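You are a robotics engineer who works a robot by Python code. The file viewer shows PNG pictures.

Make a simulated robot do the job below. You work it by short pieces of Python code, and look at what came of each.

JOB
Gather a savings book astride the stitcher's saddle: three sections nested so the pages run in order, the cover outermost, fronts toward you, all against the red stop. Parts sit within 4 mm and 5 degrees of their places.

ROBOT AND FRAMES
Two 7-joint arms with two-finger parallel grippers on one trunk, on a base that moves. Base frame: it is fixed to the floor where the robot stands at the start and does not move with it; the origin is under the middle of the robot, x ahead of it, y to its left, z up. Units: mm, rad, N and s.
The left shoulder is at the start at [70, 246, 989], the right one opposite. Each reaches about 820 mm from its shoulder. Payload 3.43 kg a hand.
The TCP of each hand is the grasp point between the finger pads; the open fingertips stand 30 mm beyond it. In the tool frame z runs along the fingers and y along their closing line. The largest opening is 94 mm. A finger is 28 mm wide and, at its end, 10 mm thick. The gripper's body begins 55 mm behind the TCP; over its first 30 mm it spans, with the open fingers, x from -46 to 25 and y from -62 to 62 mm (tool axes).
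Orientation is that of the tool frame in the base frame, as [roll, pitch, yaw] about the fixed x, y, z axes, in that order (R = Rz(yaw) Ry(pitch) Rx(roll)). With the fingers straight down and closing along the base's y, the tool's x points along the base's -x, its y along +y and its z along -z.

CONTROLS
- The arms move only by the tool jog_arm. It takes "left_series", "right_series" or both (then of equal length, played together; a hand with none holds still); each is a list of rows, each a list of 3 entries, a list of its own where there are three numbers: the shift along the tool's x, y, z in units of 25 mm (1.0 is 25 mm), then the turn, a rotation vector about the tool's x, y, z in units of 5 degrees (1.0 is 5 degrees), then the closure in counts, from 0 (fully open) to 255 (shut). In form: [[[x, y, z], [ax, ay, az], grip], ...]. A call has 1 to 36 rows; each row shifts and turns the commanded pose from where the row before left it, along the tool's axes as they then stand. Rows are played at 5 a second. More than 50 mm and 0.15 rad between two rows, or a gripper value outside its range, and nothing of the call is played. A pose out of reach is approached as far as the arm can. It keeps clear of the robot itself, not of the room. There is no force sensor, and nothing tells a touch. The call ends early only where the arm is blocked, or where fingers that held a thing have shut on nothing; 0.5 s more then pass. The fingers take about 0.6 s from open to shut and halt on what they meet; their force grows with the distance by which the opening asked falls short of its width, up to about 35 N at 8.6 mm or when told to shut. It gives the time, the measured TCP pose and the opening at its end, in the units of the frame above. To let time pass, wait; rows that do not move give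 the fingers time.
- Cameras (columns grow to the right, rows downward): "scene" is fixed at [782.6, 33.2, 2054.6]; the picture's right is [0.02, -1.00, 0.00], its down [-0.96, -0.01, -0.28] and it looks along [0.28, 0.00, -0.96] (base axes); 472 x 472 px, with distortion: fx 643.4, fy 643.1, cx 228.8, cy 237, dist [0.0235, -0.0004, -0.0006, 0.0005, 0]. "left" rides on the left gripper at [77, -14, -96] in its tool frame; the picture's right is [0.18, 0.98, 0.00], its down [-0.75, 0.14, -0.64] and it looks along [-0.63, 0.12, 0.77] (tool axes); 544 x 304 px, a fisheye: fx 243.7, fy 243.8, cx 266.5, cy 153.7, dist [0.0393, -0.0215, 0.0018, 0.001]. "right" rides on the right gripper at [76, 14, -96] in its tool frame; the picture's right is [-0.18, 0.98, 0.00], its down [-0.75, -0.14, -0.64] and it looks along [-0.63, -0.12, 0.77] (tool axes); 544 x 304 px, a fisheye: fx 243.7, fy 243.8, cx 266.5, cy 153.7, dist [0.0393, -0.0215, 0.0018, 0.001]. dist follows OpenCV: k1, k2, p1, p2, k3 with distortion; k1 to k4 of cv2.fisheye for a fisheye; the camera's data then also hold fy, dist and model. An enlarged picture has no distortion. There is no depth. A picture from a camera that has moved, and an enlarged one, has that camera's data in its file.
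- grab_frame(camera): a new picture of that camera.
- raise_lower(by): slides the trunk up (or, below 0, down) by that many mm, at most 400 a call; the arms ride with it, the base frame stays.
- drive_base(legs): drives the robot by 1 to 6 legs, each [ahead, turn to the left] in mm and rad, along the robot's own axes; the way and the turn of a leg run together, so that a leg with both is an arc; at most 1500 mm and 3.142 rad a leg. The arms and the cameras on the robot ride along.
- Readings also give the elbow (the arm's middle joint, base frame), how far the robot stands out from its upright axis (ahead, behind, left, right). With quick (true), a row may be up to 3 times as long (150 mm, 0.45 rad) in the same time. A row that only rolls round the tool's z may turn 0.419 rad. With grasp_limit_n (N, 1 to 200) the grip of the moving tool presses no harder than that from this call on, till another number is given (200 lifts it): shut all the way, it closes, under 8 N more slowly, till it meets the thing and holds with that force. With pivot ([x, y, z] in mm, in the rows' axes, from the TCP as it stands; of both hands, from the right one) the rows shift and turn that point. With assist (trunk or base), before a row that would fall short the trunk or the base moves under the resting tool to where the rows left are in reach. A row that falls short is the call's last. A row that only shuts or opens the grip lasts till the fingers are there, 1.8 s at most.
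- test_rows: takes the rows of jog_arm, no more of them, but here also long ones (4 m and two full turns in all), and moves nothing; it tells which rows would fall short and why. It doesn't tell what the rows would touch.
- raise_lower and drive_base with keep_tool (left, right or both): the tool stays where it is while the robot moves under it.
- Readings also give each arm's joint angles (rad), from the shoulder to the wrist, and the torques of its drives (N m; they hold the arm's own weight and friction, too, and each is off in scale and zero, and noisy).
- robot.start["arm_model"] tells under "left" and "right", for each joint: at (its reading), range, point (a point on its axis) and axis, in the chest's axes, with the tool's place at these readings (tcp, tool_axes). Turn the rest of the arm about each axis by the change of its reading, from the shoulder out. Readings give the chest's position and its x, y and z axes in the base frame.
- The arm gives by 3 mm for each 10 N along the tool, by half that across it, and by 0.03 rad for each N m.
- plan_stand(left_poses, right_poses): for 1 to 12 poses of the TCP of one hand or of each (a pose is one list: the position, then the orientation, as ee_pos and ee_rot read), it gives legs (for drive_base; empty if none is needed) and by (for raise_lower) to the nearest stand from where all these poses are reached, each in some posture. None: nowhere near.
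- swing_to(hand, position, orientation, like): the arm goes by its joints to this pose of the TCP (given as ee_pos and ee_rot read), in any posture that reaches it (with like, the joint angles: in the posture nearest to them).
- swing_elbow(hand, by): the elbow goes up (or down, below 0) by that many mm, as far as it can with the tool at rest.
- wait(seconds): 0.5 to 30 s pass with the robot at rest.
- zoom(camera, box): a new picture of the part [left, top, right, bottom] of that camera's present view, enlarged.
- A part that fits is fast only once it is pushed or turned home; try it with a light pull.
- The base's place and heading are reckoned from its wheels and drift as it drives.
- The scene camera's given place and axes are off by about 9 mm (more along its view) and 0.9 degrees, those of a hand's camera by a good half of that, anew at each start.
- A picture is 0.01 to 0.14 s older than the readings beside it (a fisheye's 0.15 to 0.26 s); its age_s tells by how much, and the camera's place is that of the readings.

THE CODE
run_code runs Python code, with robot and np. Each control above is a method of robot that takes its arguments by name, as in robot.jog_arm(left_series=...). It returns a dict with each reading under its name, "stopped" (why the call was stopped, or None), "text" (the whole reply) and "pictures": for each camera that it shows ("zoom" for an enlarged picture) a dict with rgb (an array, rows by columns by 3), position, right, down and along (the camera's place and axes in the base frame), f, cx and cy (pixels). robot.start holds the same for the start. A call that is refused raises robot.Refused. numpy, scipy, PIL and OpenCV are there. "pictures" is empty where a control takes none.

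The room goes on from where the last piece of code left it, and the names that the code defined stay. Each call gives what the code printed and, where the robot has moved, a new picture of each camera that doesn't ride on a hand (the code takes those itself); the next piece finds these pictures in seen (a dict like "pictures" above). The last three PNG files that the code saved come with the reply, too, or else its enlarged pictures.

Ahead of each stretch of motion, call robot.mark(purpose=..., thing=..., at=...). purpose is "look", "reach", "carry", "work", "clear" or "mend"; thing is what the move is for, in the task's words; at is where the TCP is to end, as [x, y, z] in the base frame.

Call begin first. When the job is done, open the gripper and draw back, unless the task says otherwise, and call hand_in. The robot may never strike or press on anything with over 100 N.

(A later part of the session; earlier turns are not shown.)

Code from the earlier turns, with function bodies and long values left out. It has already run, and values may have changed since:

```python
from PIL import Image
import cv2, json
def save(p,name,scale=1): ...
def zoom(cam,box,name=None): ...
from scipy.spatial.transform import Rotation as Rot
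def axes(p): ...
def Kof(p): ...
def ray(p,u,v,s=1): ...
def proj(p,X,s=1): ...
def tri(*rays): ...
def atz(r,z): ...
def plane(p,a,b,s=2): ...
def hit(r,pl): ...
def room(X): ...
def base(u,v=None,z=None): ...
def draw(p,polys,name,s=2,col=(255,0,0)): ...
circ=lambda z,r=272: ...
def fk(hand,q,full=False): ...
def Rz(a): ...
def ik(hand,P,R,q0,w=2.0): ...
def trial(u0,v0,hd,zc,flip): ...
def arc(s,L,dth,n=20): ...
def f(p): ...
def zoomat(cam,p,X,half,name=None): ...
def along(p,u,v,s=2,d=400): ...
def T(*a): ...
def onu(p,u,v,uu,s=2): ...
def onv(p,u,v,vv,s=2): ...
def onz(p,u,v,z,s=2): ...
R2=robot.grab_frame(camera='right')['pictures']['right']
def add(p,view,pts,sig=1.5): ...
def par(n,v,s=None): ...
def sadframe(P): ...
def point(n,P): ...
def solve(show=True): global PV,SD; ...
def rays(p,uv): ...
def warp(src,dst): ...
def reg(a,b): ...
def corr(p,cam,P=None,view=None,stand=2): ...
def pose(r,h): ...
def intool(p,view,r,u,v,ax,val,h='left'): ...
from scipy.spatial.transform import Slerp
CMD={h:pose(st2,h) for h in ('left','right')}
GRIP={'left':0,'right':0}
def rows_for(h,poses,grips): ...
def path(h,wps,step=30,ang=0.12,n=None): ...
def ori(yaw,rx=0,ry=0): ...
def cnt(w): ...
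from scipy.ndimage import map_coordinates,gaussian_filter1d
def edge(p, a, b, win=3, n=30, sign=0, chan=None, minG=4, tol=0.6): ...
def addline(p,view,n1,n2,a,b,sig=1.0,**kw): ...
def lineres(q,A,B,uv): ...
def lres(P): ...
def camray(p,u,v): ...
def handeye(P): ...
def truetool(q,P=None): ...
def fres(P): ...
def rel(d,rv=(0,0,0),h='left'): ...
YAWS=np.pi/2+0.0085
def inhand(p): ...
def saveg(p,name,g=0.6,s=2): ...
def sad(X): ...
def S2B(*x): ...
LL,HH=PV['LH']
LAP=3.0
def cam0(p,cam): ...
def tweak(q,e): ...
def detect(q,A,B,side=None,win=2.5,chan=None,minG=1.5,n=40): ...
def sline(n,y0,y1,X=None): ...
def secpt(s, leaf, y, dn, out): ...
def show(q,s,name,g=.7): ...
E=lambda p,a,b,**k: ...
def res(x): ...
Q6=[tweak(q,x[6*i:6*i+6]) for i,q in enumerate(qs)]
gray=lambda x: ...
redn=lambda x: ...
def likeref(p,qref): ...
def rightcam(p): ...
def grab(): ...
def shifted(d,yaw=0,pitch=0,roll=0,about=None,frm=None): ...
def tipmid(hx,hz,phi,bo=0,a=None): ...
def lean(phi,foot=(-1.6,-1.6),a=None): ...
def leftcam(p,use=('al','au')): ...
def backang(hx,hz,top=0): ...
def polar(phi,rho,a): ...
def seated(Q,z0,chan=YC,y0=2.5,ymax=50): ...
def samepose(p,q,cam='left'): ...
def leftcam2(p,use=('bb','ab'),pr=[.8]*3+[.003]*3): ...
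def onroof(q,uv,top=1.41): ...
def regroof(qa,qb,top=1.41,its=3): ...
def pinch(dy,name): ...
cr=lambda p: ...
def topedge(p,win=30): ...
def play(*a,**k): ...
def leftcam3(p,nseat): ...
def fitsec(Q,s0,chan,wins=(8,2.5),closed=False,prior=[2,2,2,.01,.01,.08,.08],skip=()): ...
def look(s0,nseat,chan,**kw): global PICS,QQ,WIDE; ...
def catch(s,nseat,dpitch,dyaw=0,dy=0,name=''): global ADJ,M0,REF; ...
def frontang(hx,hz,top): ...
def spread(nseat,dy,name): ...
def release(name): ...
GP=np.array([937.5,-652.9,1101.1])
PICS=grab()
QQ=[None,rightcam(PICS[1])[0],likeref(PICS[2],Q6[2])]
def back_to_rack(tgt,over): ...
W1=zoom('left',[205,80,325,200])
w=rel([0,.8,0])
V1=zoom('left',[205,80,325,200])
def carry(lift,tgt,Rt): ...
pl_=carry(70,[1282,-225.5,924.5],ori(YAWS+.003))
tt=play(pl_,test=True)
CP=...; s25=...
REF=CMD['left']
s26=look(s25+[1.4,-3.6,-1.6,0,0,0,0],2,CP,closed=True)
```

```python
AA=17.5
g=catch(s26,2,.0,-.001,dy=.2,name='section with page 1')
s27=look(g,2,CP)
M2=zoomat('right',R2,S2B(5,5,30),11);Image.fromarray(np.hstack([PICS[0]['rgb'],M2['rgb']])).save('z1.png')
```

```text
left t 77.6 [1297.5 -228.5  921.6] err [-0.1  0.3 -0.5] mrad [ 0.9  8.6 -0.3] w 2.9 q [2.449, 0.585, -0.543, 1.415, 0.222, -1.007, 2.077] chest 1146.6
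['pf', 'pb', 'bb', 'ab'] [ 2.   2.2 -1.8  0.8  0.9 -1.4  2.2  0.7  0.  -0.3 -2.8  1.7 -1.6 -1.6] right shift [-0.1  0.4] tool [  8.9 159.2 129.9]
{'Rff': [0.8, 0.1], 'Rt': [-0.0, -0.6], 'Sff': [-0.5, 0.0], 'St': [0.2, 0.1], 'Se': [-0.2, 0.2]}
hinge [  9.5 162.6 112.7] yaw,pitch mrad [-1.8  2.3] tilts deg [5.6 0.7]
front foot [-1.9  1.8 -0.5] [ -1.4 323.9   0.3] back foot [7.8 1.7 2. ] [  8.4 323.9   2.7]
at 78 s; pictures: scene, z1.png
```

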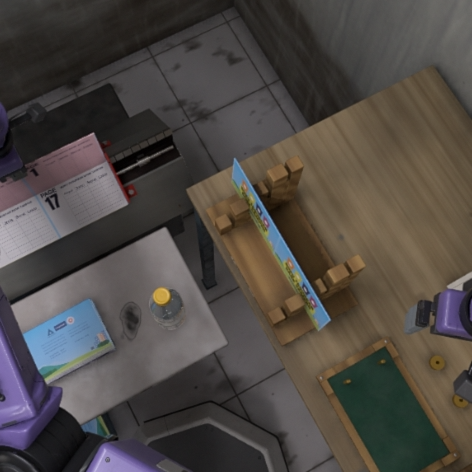

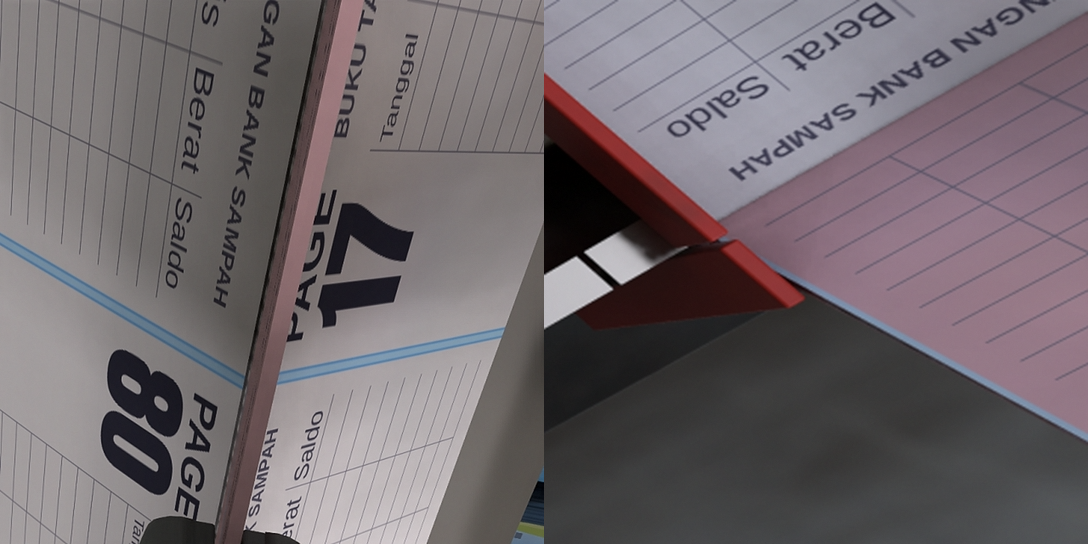

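```python
g=s27.copy();g[6]=.09
s27=fitsec(QQ,g,CP)
X1=zoom('left',[255,0,315,60]);saveg(X1,'z1.png',.6)
X2=zoomat('right',R2,S2B(5,2,45),8);saveg(X2,'z2.png',.6)
X3=zoom('scene',[75,120,125,170]);saveg(X3,'z3.png',.7)
```

```text
{'Lbf': [0.0, -0.0], 'Rff': [0.7, 0.0], 'Rt': [0.1, -0.5], 'Sff': [-0.5, 0.1], 'St': [0.2, 0.1], 'Se': [-0.2, 0.2]}
hinge [  9.5 162.6 112.8] yaw,pitch mrad [-1.7  2.4] tilts deg [5.7 4.8]
front foot [-2.   1.8 -0.4] [ -1.4 323.9   0.3] back foot [-0.   1.8  2.4] [  0.5 323.9   3.2]
at 78 s; pictures: z1.png, z2.png, z3.png
```

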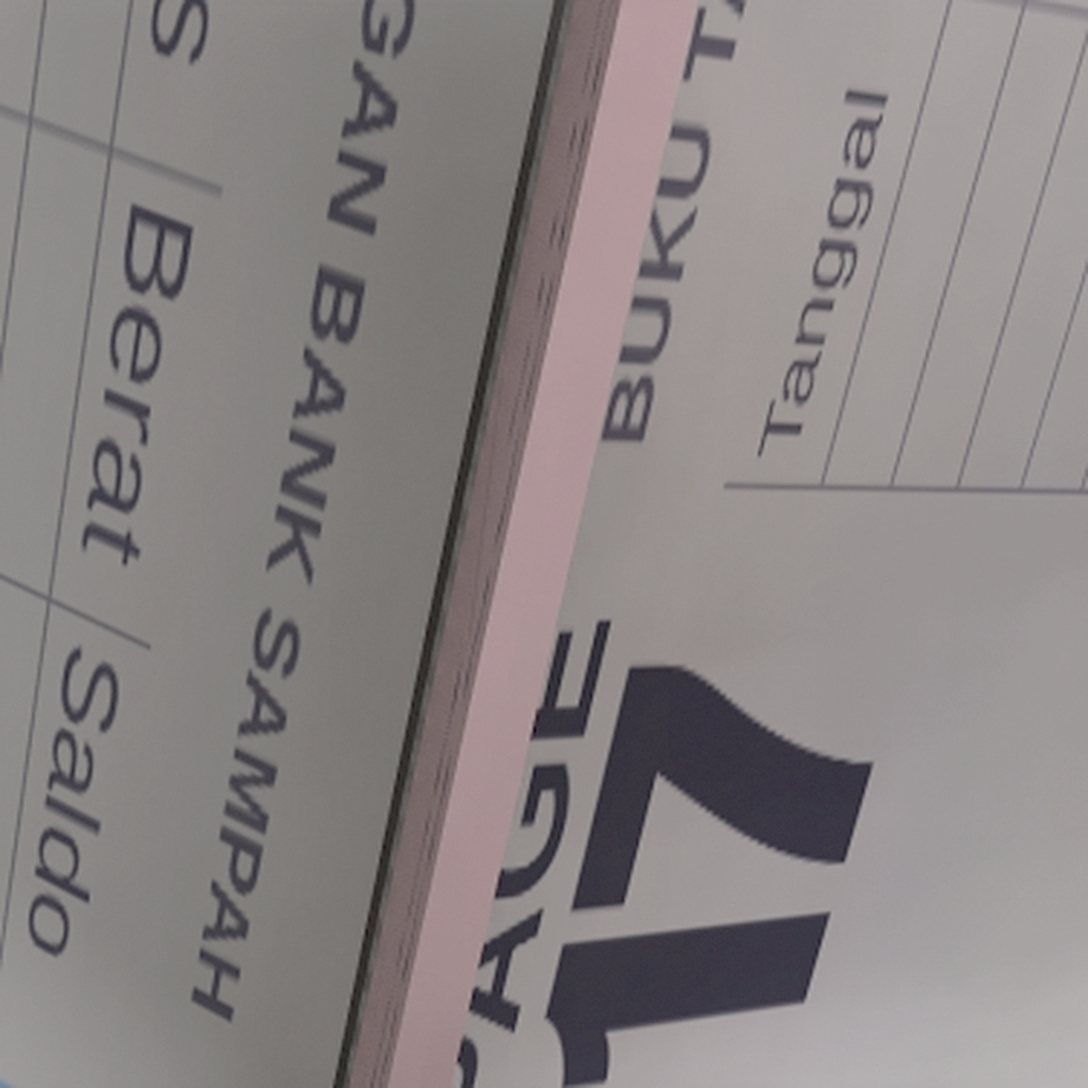

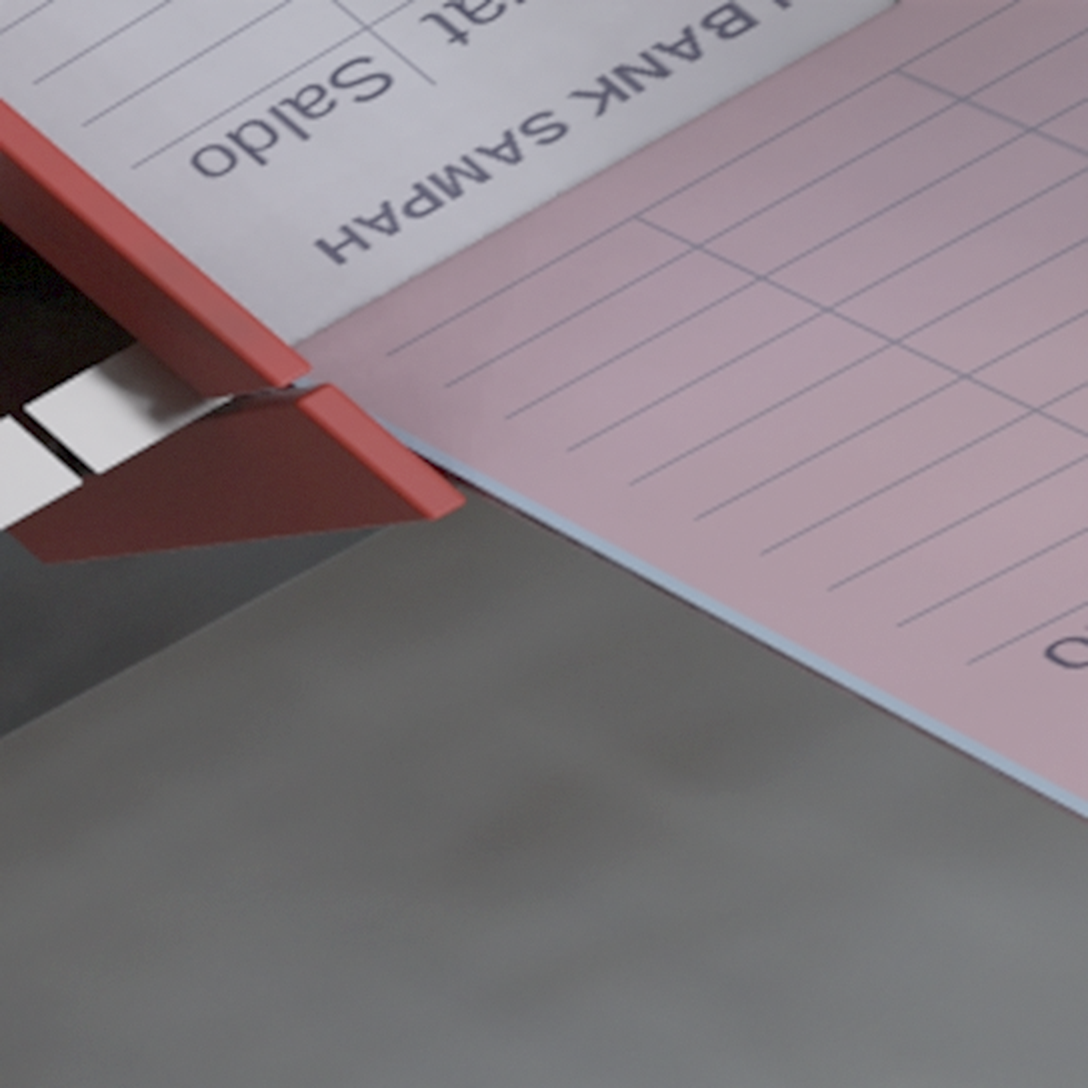

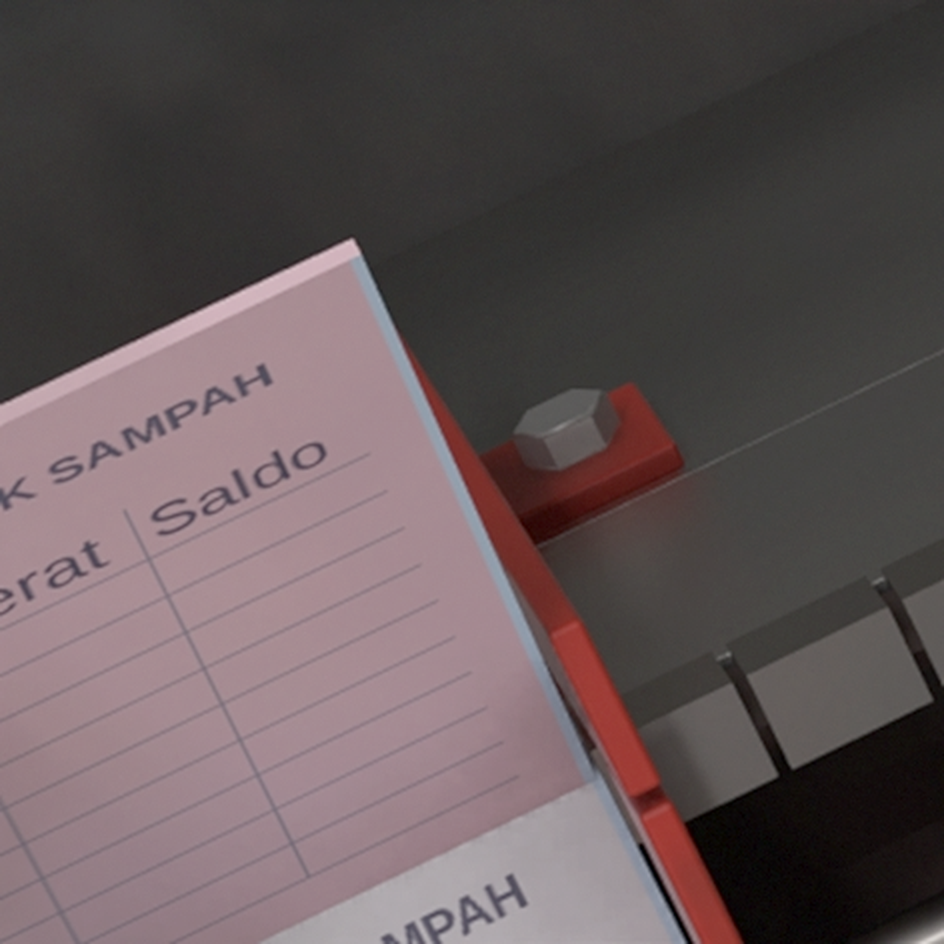

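```python
st28=play([shifted([1.5,0,.3],pitch=-.001),shifted([3,0,.5],pitch=-.002)])
g=s27+[3,0,.5,0,-.002,.025,.025]
PICS=grab();Image.fromarray(np.hstack([PICS[0]['rgb'],zoomat('right',R2,S2B(5,5,30),11)['rgb']])).save('z1.png')
s28=look(g,2,CP);g[6]=0;s28b=fitsec(QQ,g,CP)
```

```text
left t 78.4 [1300.6 -226.4  923.1] err [0.  2.3 0.5] mrad [ 0.9 10.6 -0.3] w 3.1 q [2.445, 0.59, -0.541, 1.401, 0.225, -1.018, 2.079] chest 1146.6
['pf', 'pb', 'bb', 'ab'] [ 1.9  1.  -0.6  0.8  0.6 -0.7  1.4  0.5  0.4 -0.4 -2.1  1.6 -1.4 -1.1] right shift [-0.1  0.4] tool [ 10.6 158.7 130.1]
{'Rff': [-0.2, 0.5], 'Rt': [-0.2, -0.2], 'Sff': [-0.1, -0.1], 'St': [0.3, -0.0], 'Se': [0.4, -0.4]}
hinge [ 13.7 162.6 111.3] yaw,pitch mrad [0.6 3.2] tilts deg [6.9 6.7]
front foot [ 0.2  1.9 -1.8] [ -0.  324.   -0.8] back foot [0.9 1.9 1.2] [  0.7 324.    2.2]
{'Rff': [-0.0, 0.6], 'Rt': [-0.3, -0.3], 'Sff': [-0.1, -0.2], 'St': [0.3, 0.0], 'Se': [0.4, -0.4]}
hinge [ 13.7 162.6 111.2] yaw,pitch mrad [0.7 3.3] tilts deg [6.9 0.7]
front foot [ 0.2  1.9 -1.9] [  0.  324.   -0.8] back foot [12.4  1.9  0.3] [ 12.2 324.    1.4]
at 78 s; pictures: scene, z1.png
```

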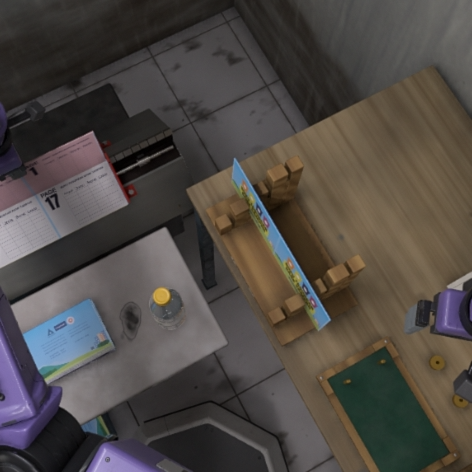

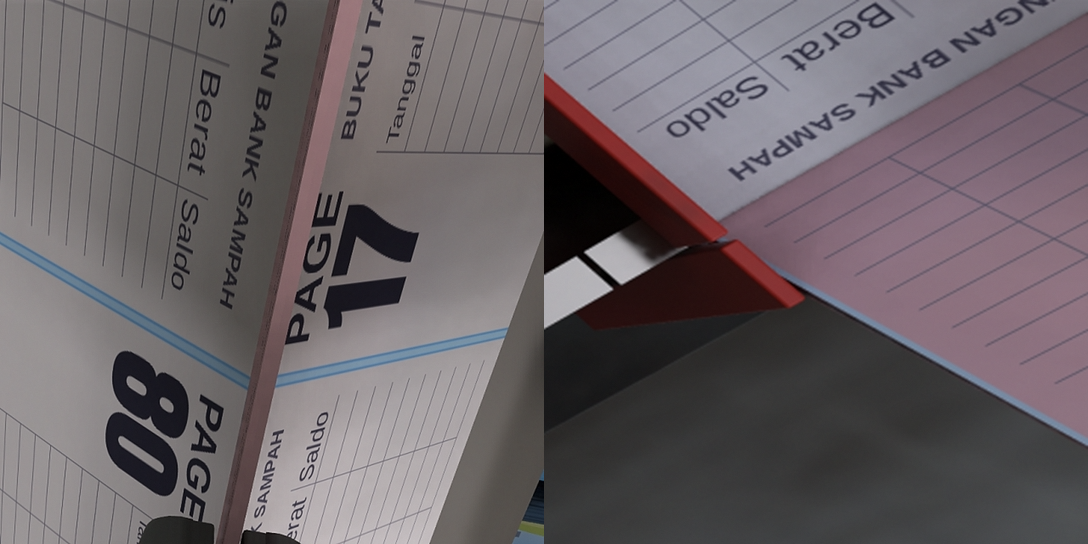

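```python
def onslope(s,nseat):
    s=s.copy();f_=secpt(s,'f',0,HH,0);d=(1.414*nseat-(f_[2]-f_[0]))/2;s[0]-=d;s[2]+=d;return s
def backfoot(q,s,chan):
    # sweep the back leaf's angle and score the colour step at its lower edge
    im=q['rgb'].astype(float)@np.array(chan,float);bs=np.radians(np.arange(-3,8,.05));sc=[]
    for b in bs:
        t=s.copy();t[6]=b;uv=proj(q,[S2B(secpt(t,'b',y,HH-LAP,1)) for y in np.linspace(-55,45,40)])
        sc.append(np.median(map_coordinates(im,[uv[:,1],uv[:,0]+1],order=1)-map_coordinates(im,[uv[:,1],uv[:,0]-1],order=1)))
    t[6]=bs[np.argmax(sc)];print('hinge',t[:3],'tilts',np.degrees(t[5:]),'score',round(max(sc),1),'front foot',secpt(t,'f',-LL/2,HH,0),secpt(t,'f',LL/2,HH,0),'back foot',secpt(t,'b',-LL/2,HH-LAP,0),secpt(t,'b',LL/2,HH-LAP,0));return t
s28=backfoot(QQ[0],onslope(s28,2),CP)
X4=zoom('left',[255,0,315,60]);X5=zoomat('right',R2,S2B(5,2,45),8)
gm=lambda a:(255*(a/255.)**.6).astype(np.uint8)
Image.fromarray(gm(np.vstack([np.hstack([X1['rgb'],X4['rgb']]),np.hstack([cv2.resize(p['rgb'][150:330,140:320],(544,544),interpolation=cv2.INTER_CUBIC) for p in (X2,X5)])]))).save('z1.png')
```

```text
hinge [ 11.6 162.6 113.4] tilts [6.9 5.4] score 6.8 front foot [-1.9  1.9  0.3] [ -2.1 324.    1.3] back foot [1.3 1.9 3. ] [  1.1 324.    4. ]
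at 78 s; pictures: z1.png
```

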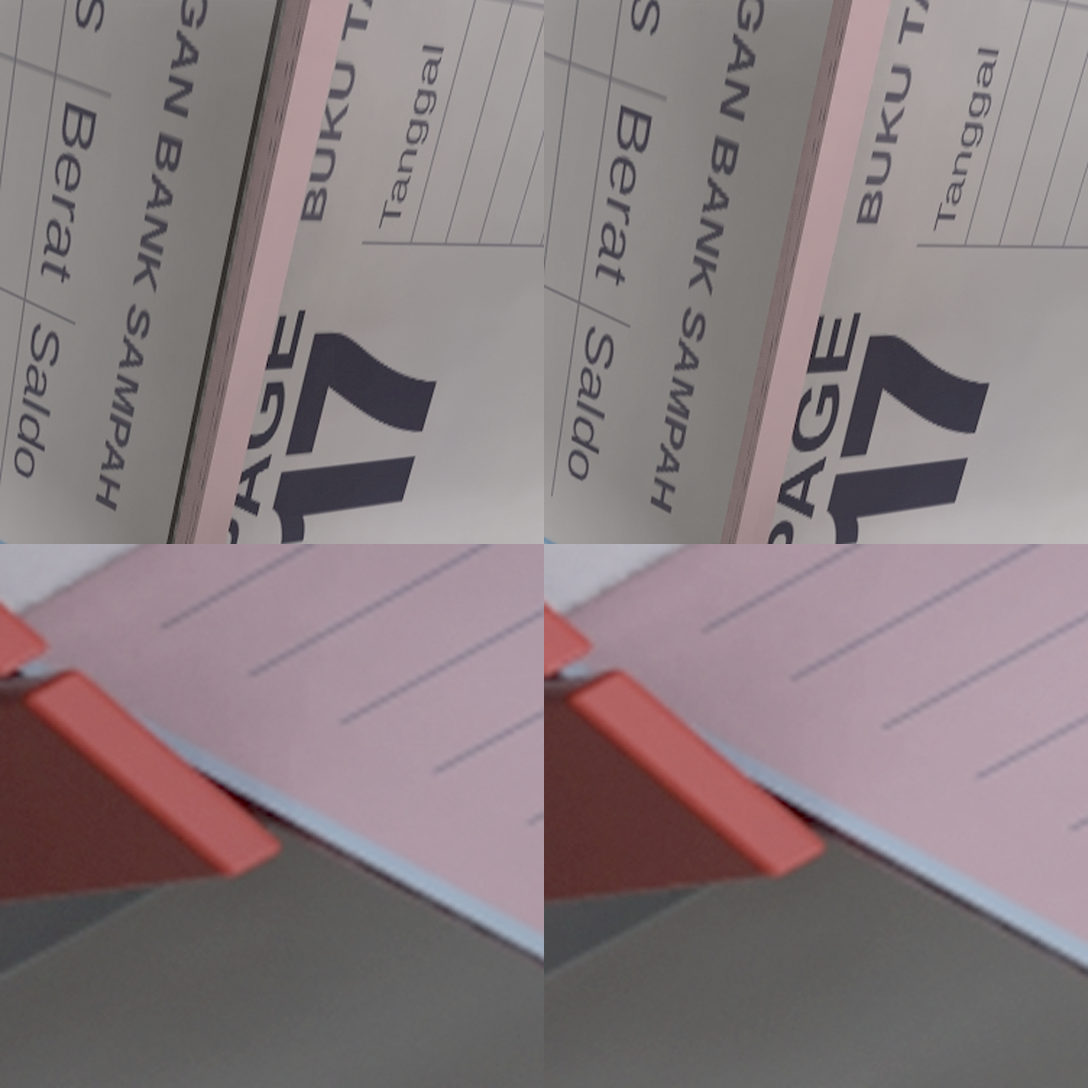

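```python
REF=CMD['left'];M0=tipmid(s28[0],s28[2],s28[5]);ADJ=dict(frm=REF,pitch=-.001)
tg=[lean(p,(-2-d,.8-d)) for p,d in ((9,.4),(11.5,.9),(14,1.4),(17,2),(20,2.6))]
st29=play([shifted(t-M0,**ADJ) for t in tg])
g=np.array([-4.6+HH*np.sin(.349),162.6,-1.8+HH*np.cos(.349),0,0,.349,.1])
s29=look(g,2,CP,skip=('Lbf',));s29=backfoot(QQ[0],s29,CP)
Image.fromarray(np.hstack([PICS[0]['rgb'],zoomat('right',R2,S2B(15,5,40),14)['rgb']])).save('z1.png')
```

```text
left t 79.9 [1321.9 -227.8  915.5] err [0.7 0.5 0.4] mrad [-2.   1.6  0.6] w 7.0 q [2.367, 0.635, -0.503, 1.283, 0.243, -1.058, 2.077] chest 1146.6
['pf', 'pb', 'bb', 'ab'] [ 0.6  0.5 -0.4  0.1  1.4  0.1 -0.5 -0.7  0.7  0.3 -3.9  0.5  1.7  0.7] right shift [-0.2  0.2] tool [ 32.3 159.  120.9]
{'Lff': [-0.2, 0.0], 'Rff': [-0.0, 0.0], 'Rt': [-0.0, -0.5], 'Sff': [0.4, 0.3], 'St': [0.2, -0.0], 'Se': [-0.1, 0.1]}
hinge [ 35.7 162.8 105.4] yaw,pitch mrad [0.4 0.7] tilts deg [20.5  6.3]
front foot [-4.   1.7 -0.9] [ -4.1 323.9  -0.6] back foot [23.6  1.8 -4.4] [ 23.5 323.9  -4.2]
hinge [ 35.7 162.8 105.4] tilts [20.5  2. ] score 7.8 front foot [-4.   1.7 -0.9] [ -4.1 323.9  -0.6] back foot [31.8  1.8 -5. ] [ 31.7 323.9  -4.8]
at 80 s; pictures: scene, z1.png
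```

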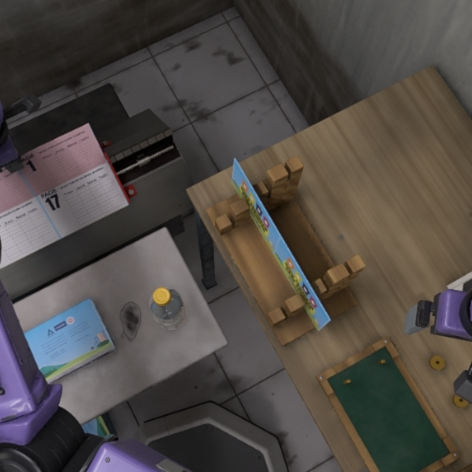

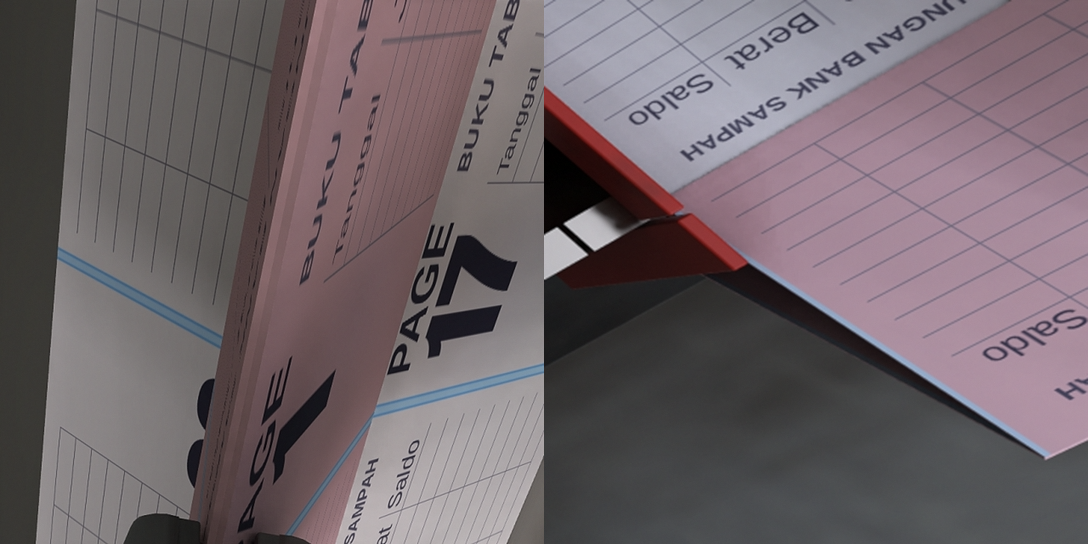

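```python
def spread(nseat,dy,name,head):
    top=1.414*nseat
    hp=head+[(12,79),(5,76),(1,69),(0,60),(0,51),(0,43)]
    tg=[]
    for i,(hx,hz) in enumerate(hp):
        hz+=top;tg.append(tipmid(hx,hz,frontang(hx,hz,top),backang(hx,hz,top))+[0,dy*np.clip((i-len(head)+1)/5,0,1),0])
    ps=[shifted(t-M0,**ADJ) for t in tg];robot.mark(purpose='carry',thing=name,at=ps[-1][0].tolist())
    return play(ps)
r=spread(2,-1.2,'section with page 1',[(34,96),(32,88),(29,81.5),(21,80.5)])
release('section with page 1')
PICS=grab();QQ=[None,rightcam(PICS[1])[0],likeref(PICS[2],Q6[2])];sP=seated(QQ,2.8,chan=[1,0,0],y0=1)
saveg(PICS[2],'z1.png',.8);N0=zoom('left',[170,0,380,210]);saveg(N0,'z2.png',.7,1)
```

```text
left t 82.5 [1290.3 -228.5  858.8] err [0.4 1.5 1.2] mrad [ 1.  -0.6  2.6] w 15.2 q [2.313, 0.641, -0.468, 1.419, 0.176, -0.843, 2.035] chest 1146.9
left t 83.3 [1290.2 -229.3  854.2] err [ 0.3  0.7 -0.4] mrad [ 1.  -0.6  2.6] w 26.0 q [2.302, 0.644, -0.463, 1.415, 0.176, -0.836, 2.032] chest 1146.9
['Rff', 'Rt', 'Sff', 'Sbf', 'Se', 'Seb'] [-3.5  1.   1.8  0.3  0.6 -0.5  0.2 -0.2  0.4 -0.4 -0.   0.1] 
hinge [ -2.5 161.9   5.8] gap 0.81 mrad [0.4 2.3] tilts [ 44.6 -45.1]
at 83 s; pictures: scene, z1.png, z2.png
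```

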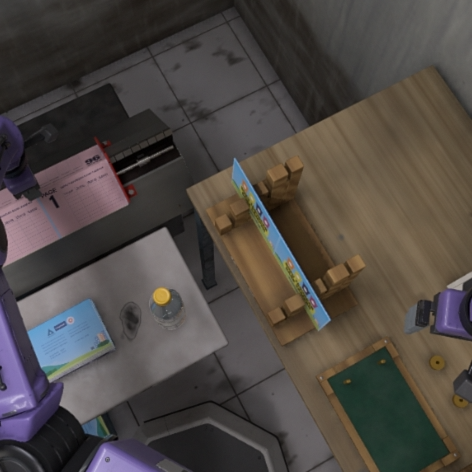

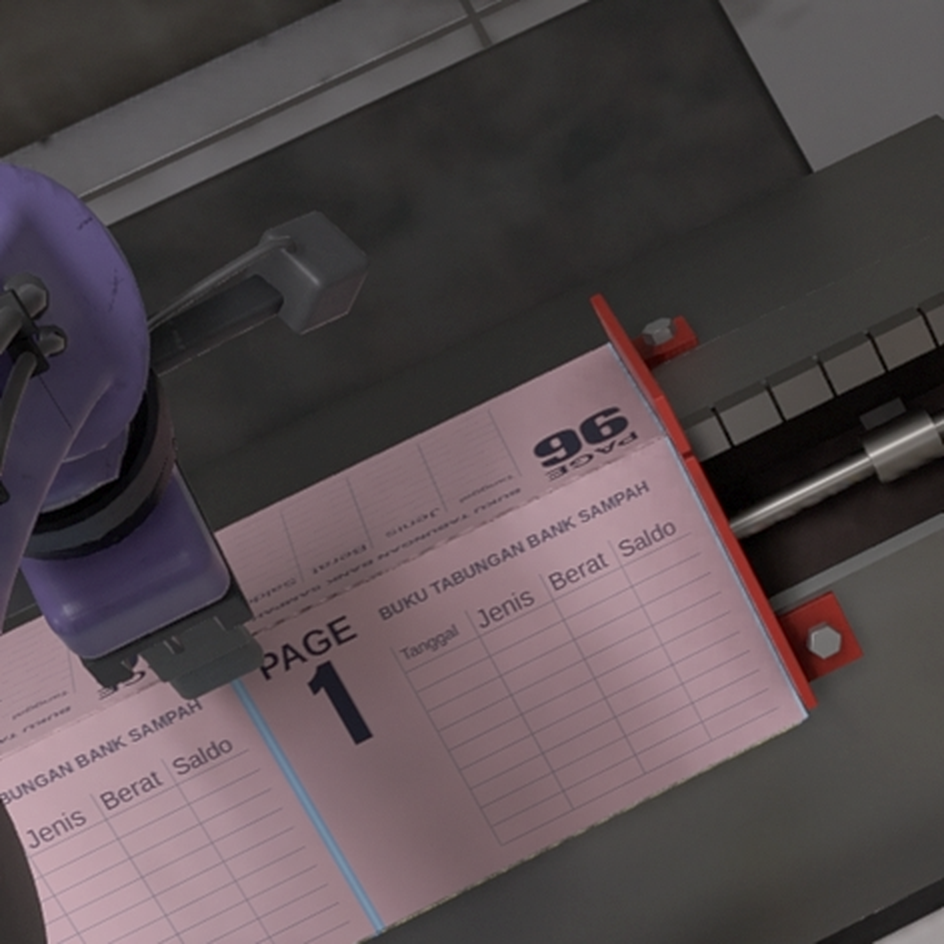

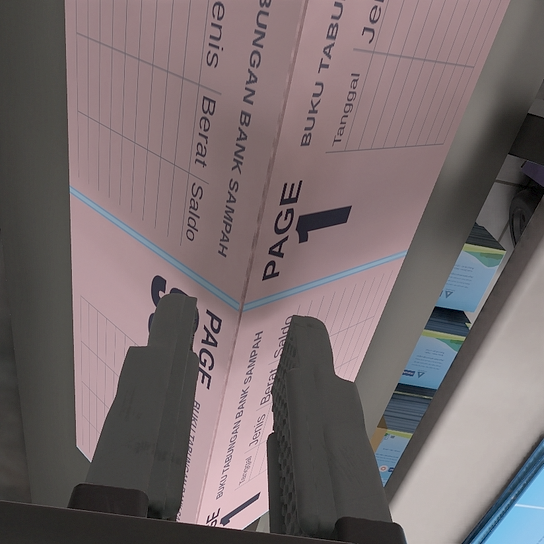

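```python
GB=np.array([932.5,-579.4,1020.0])
robot.mark(purpose='reach',thing='cover',at=base(GB).tolist())
pl_=back_to_rack(GB,1078);print(len(pl_));st30=play(pl_)
W2=zoom('left',[205,80,325,200]);saveg(W2,'z1.png',.7)
```

```text
23
left t 88.5 [ 934.1 -579.8 1020.3] err [ 1.6 -0.4  0.3] mrad [ 4.6 -0.9  3.9] w 26.0 q [2.566, -0.065, 0.342, 1.609, 0.148, -1.143, 1.719] chest 1147.1
at 89 s; pictures: scene, z1.png
```

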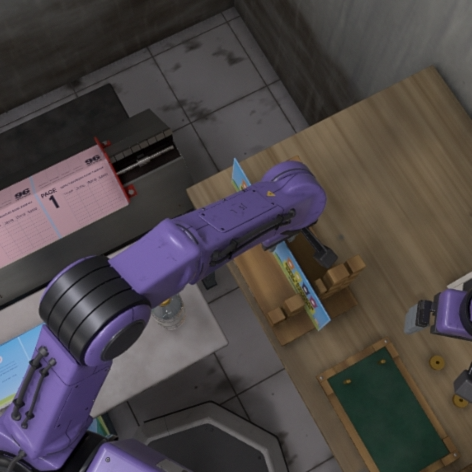

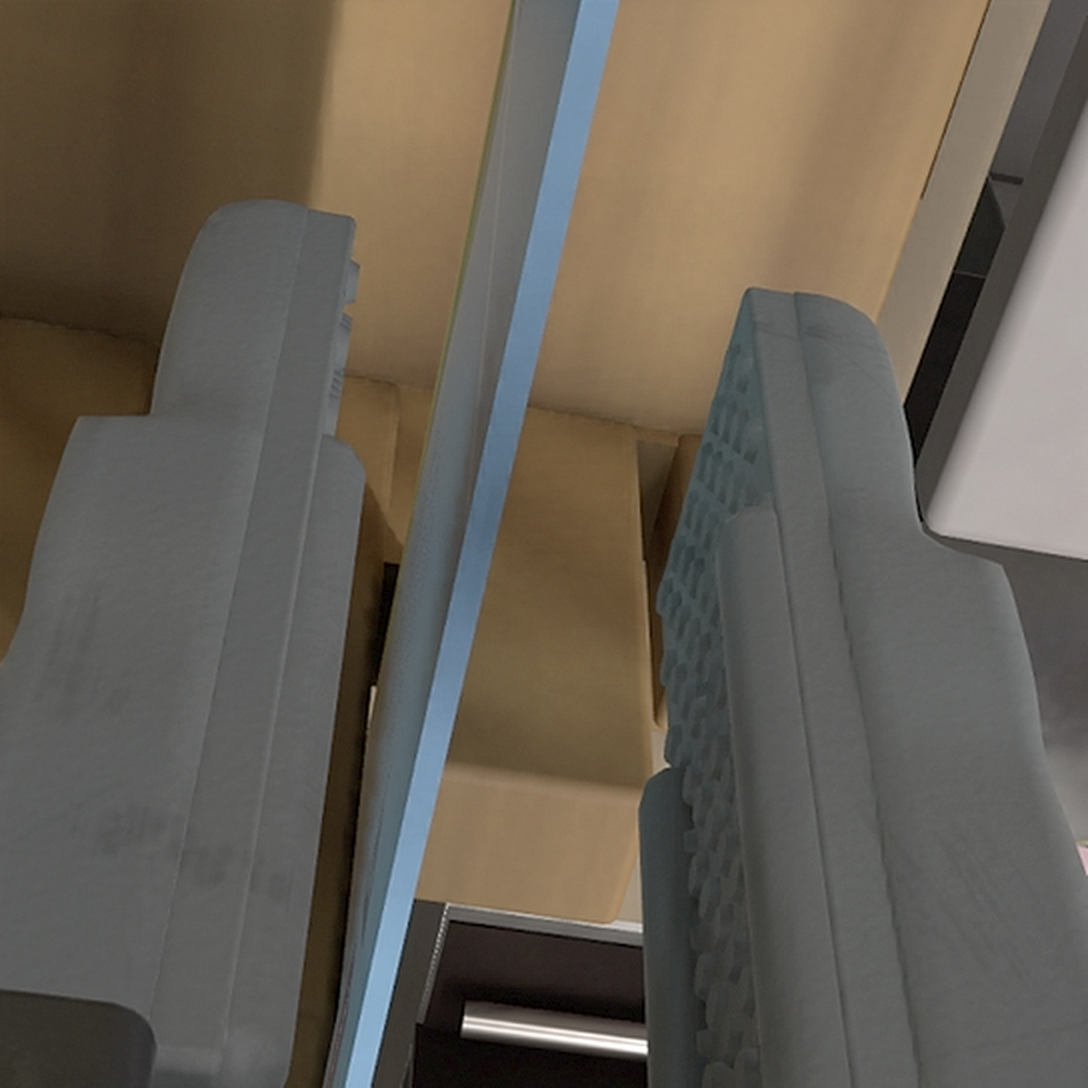

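```python
w=rel([0,.8,0])
st31=play([w,w,w],gl=[GRIP['left'],255,255],grasp_limit_n=5)
V1=zoom('left',[205,80,325,200]);print(inhand(V1))
robot.mark(purpose='carry',thing='cover',at=S2B(0,160,60).tolist())
pl_=carry(90,[1282,-225.8,925.5],ori(YAWS+.003));tt=play(pl_,test=True);print(len(pl_),tt)
if 'every row' in tt:
    st32=play(pl_)
    if not st32['stopped']:
        V3=zoom('left',[205,80,325,200]);print(inhand(V3))
        CB=[-1,1,0]
        s32=look(None,3,CB,closed=True)
        show(QQ[0],s32,'z1.png');saveg(PICS[1],'z2.png',.8,2);saveg(PICS[2],'z3.png',.8,1)
```

```text
left t 90.4 [ 934.3 -577.6 1018.7] err [ 1.8  1.  -1.3] mrad [ 4.6 -0.9  3.9] w 1.2 q [2.567, -0.065, 0.342, 1.613, 0.148, -1.14, 1.717] chest 1147.1
[[662.1, 569.8], [623.8, 536.2], [511.6, 473.7]]
27 every row is in reach
left t 96.3 [1282.2 -223.4  926.3] err [0.2 2.4 0.8] mrad [ 1.   0.6 -2.4] w 1.2 q [2.522, 0.579, -0.557, 1.511, 0.154, -0.949, 2.094] chest 1147.8
[[660.9, 569.2], [622.9, 535.6], [513.1, 472.8]]
['pf', 'pb', 'bb', 'ab'] [ 2.   6.2 -4.6  0.5  0.8 -0.8  4.3  1.4 -0.4 -0.9 -1.1  2.3 -2.2 -2.5] right shift [-0.2 -0. ] tool [ -7.4 164.5 136. ]
{'Lbf': [0.9, 0.0], 'Lft': [0.4, -0.1], 'Rff': [0.0, 1.0], 'Rt': [1.5, 2.6], 'Sff': [-5.5, -3.5], 'St': [-4.9, -4.0], 'Se': [-0.6, 0.5]}
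hinge [ -7.7 165.2 121.8] yaw,pitch mrad [ 0.3 -4.3] tilts deg [-0. -0.]
front foot [-7.6  3.6  9.2] [ -7.7 325.8   7.8] back foot [-7.6  3.6 12.2] [ -7.7 325.8  10.8]
at 96 s; pictures: scene, z1.png, z2.png, z3.png
```

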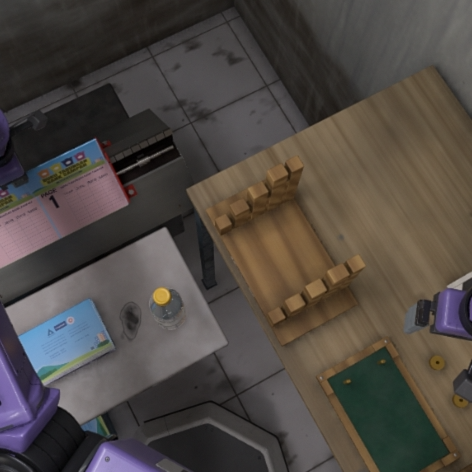

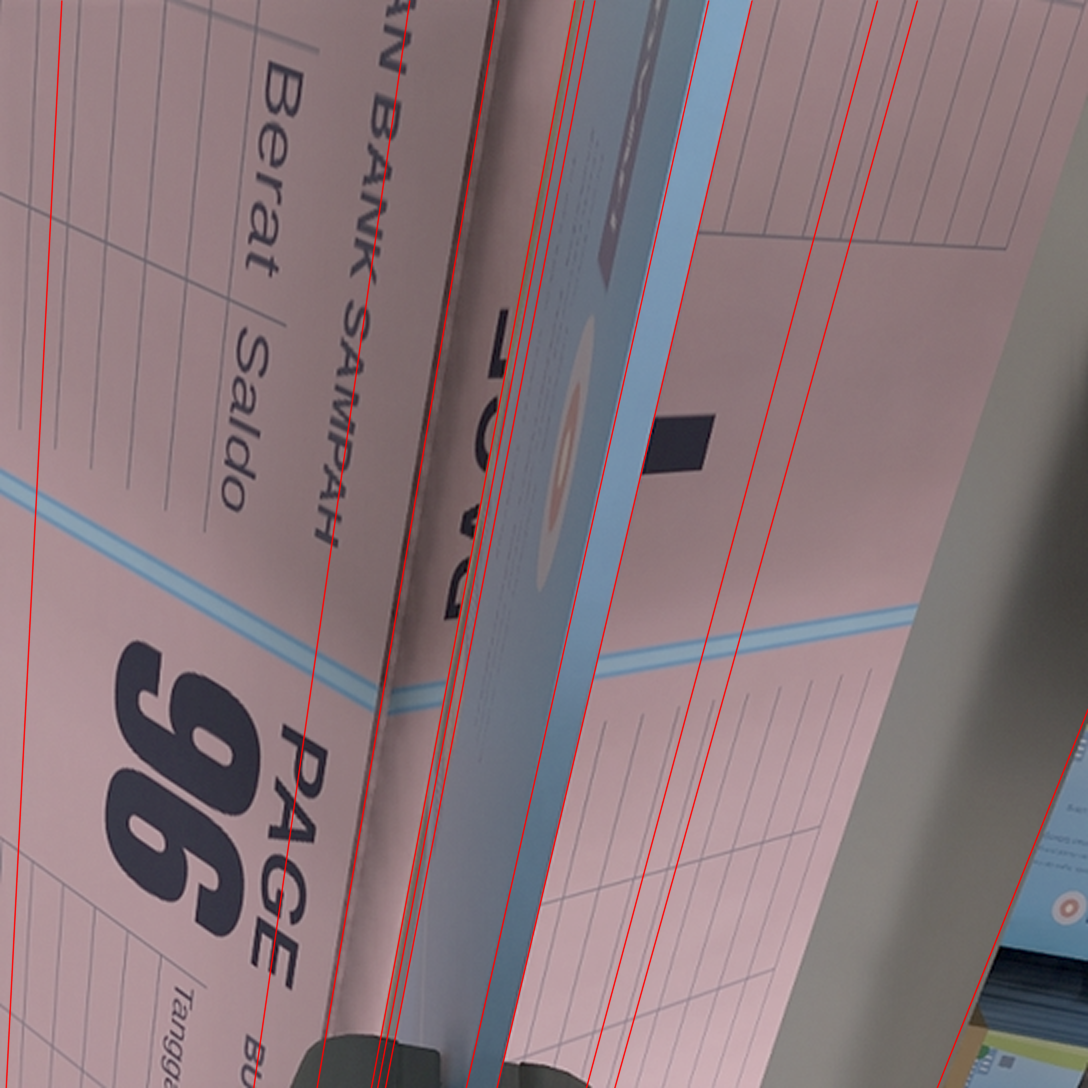

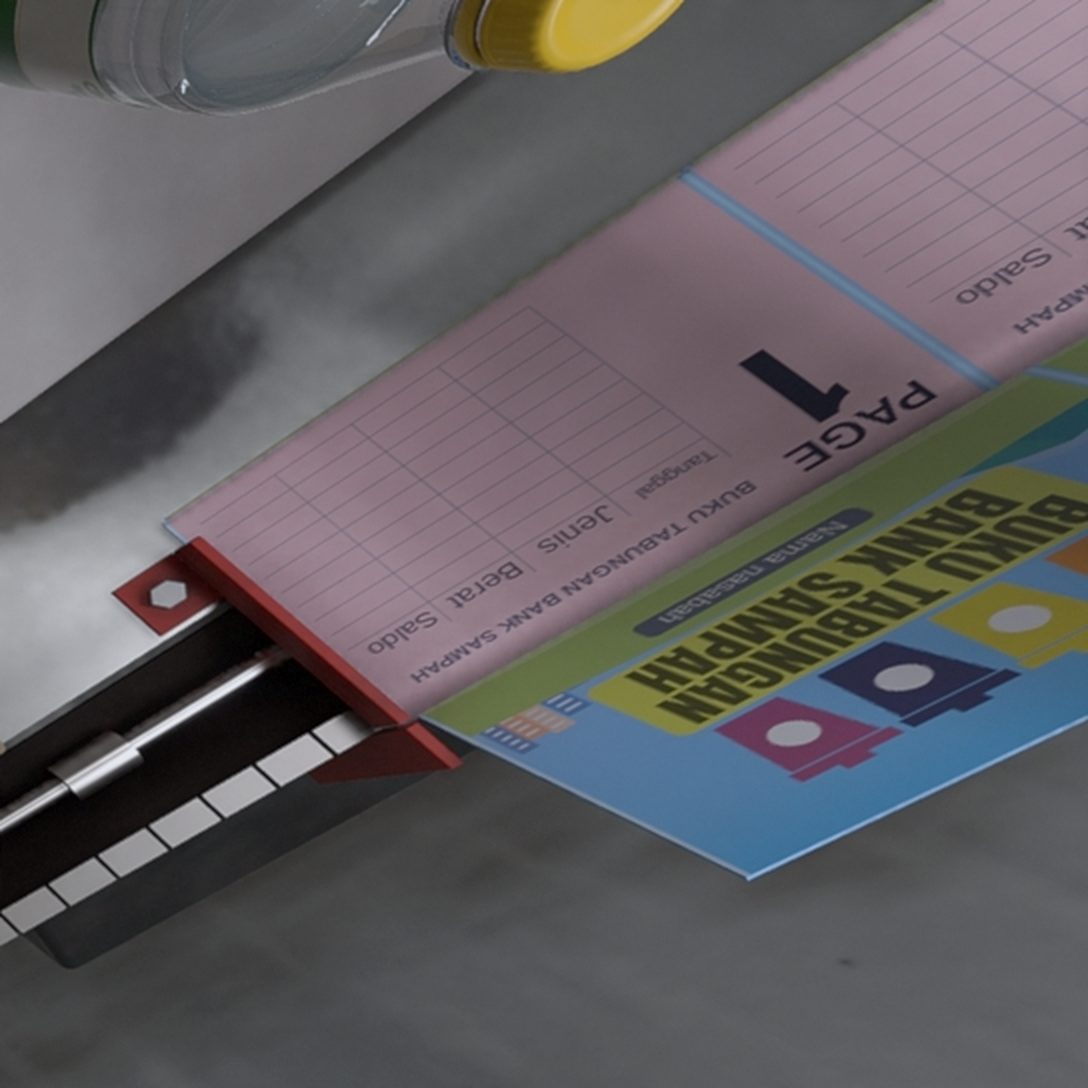

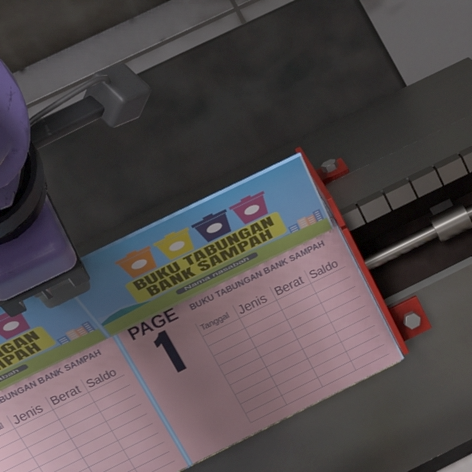

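```python
r=robot.wait(seconds=0.5);print(room(r['left_ee_pos']),r['left_width'])
s33=look(s32,3,CB,closed=True);save(PICS[2],'z1.png',.5)
```

```text
[1281.9 -223.4  926.1] 1.2
['pf', 'pb', 'bb', 'ab'] [ 1.7  3.3 -2.9  0.7  0.6 -0.7  4.3  1.4 -0.5 -0.8 -0.7  2.2 -2.6 -2.9] right shift [-0.   0.3] tool [ -7.2 163.6 133.4]
{'Lbf': [0.3, -0.0], 'Lft': [-0.4, -0.0], 'Rff': [-1.2, -2.2], 'Rt': [-0.1, -0.2], 'Sff': [-0.2, 0.8], 'St': [2.2, 2.5], 'Se': [0.1, -0.1]}
hinge [ -7.7 165.1 118. ] yaw,pitch mrad [ 0.2 -2. ] tilts deg [-0.1 -0.1]
front foot [-7.4  3.7  4.9] [ -7.4 325.9   4.3] back foot [-7.4  3.8  7.9] [ -7.4 325.9   7.3]
at 97 s; pictures: scene, z1.png
```

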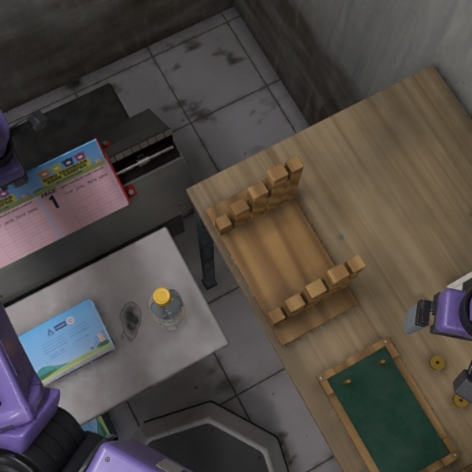

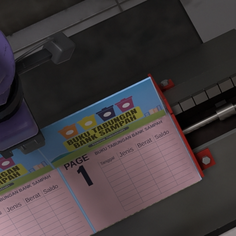

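```python
REF=CMD['left'];w=shifted([2.2,-1.6,-2.5],pitch=.0025,frm=REF)
st34=play([shifted([1.1,-.8,-1.3],pitch=.001,frm=REF),w,w])
s34=look(s33+[2.2,-1.6,-2.5,0,0,0,0],3,CB,closed=True);save(PICS[2],'z1.png',.5)
```

```text
left t 97.5 [1283.8 -224.2  923. ] err [-0.4  3.2  0. ] mrad [-1.5  0.6 -2.4] w 1.2 q [2.512, 0.585, -0.552, 1.501, 0.155, -0.951, 2.094] chest 1147.8
['pf', 'pb', 'bb', 'ab'] [ 2.6  3.7 -2.7  1.2  0.5 -0.6  3.3  1.4 -0.2 -0.6 -1.6  2.4 -2.9 -2.8] right shift [0.  0.3] tool [ -6.1 160.9 132.6]
{'Lbf': [-0.2, -0.3], 'Lft': [-0.7, 0.2], 'Rff': [-1.5, -2.5], 'Rt': [-0.5, -0.8], 'Sff': [1.9, 3.2], 'St': [4.3, 4.5], 'Se': [0.2, -0.2]}
hinge [ -6.6 164.1 117.2] yaw,pitch mrad [ 0.2 -1. ] tilts deg [-0.1 -0.1]
front foot [-6.3  2.9  4. ] [ -6.4 325.1   3.7] back foot [-6.3  2.9  7. ] [ -6.4 325.1   6.7]
at 98 s; pictures: scene, z1.png
```

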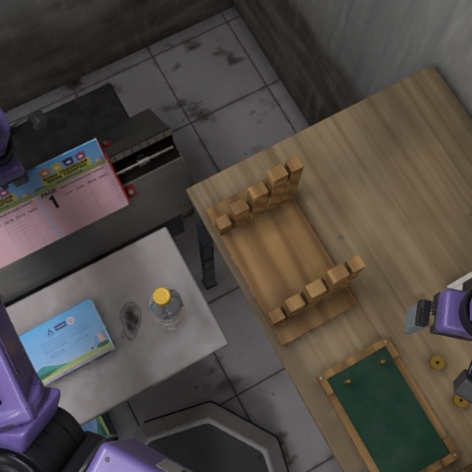

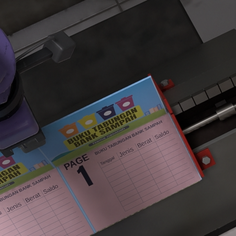

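```python
r=robot.wait(seconds=0.5);print(room(r['left_ee_pos']),r['left_width'])
s35=look(s34+[.7,-.3,-1.5,0,0,0,0],3,CB,closed=True);save(PICS[2],'z1.png',.5)
```

```text
[1284.  -224.3  922.7] 1.2
['pf', 'pb', 'bb', 'ab'] [ 1.9  3.  -2.5  0.9  0.3 -0.8  3.8  1.2 -0.2 -0.8 -1.6  2.6 -2.7 -2.7] right shift [0.1 0.2] tool [ -5.1 160.7 132. ]
{'Lbf': [0.3, -0.2], 'Lft': [-0.5, 0.1], 'Rff': [-1.1, -1.7], 'Rt': [-0.1, -0.3], 'Sff': [-0.2, 1.0], 'St': [2.3, 2.6], 'Se': [0.1, -0.1]}
hinge [ -5.6 163.9 116.4] yaw,pitch mrad [-0.  -2.1] tilts deg [-0.2 -0.2]
front foot [-5.3  2.6  3.4] [ -5.3 324.8   2.7] back foot [-5.3  2.6  6.4] [ -5.3 324.8   5.7]
at 98 s; pictures: scene, z1.png
```

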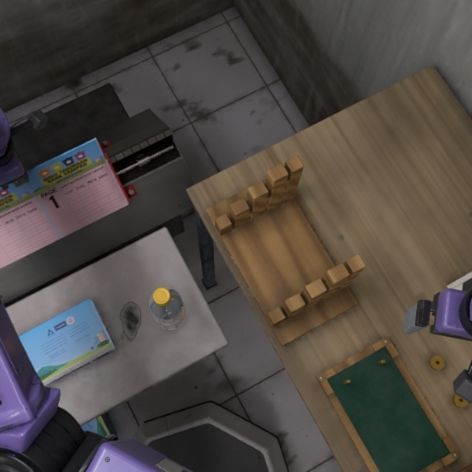

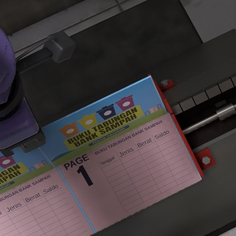

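```python
AA=19.5
g=catch(s35,3,.002,0,dy=-.4,name='cover')
robot.wait(seconds=0.5)
s36=look(g,3,CB,skip=('Lbf',));s36=backfoot(QQ[0],onslope(s36,3),CB)
M2=zoomat('right',R2,S2B(5,5,30),11);Image.fromarray(np.hstack([PICS[0]['rgb'],M2['rgb']])).save('z1.png')
```

```text
left t 99.9 [1297.7 -226.   921.9] err [-0.6  1.7  0.5] mrad [-3.6  6.5  3.7] w 2.9 q [2.464, 0.609, -0.529, 1.419, 0.173, -0.998, 2.103] chest 1147.8
['pf', 'pb', 'bb', 'ab'] [ 0.6  1.9 -2.2  1.   0.7 -0.9  1.1 -0.   0.  -0.2 -3.1  1.8 -0.1 -0.6] right shift [0.2 0.2] tool [  8.9 160.4 128.8]
{'Rff': [0.4, -0.1], 'Rt': [-0.1, -0.2], 'Sff': [-0.2, 0.0], 'St': [0.1, 0.0], 'Se': [-0.1, 0.1]}
hinge [  9.5 163.2 114.2] yaw,pitch mrad [ 1.2 -2. ] tilts deg [5.8 0.3]
front foot [-1.8  1.9  1.7] [ -2.2 324.    1.1] back foot [9.1 1.9 4.1] [  8.7 324.1   3.5]
hinge [  9.  163.2 114.6] tilts [5.8 5.8] score 9.0 front foot [-2.2  1.9  2.1] [ -2.6 324.    1.5] back foot [-1.9  1.9  5.1] [ -2.3 324.    4.5]
at 100 s; pictures: scene, z1.png
```

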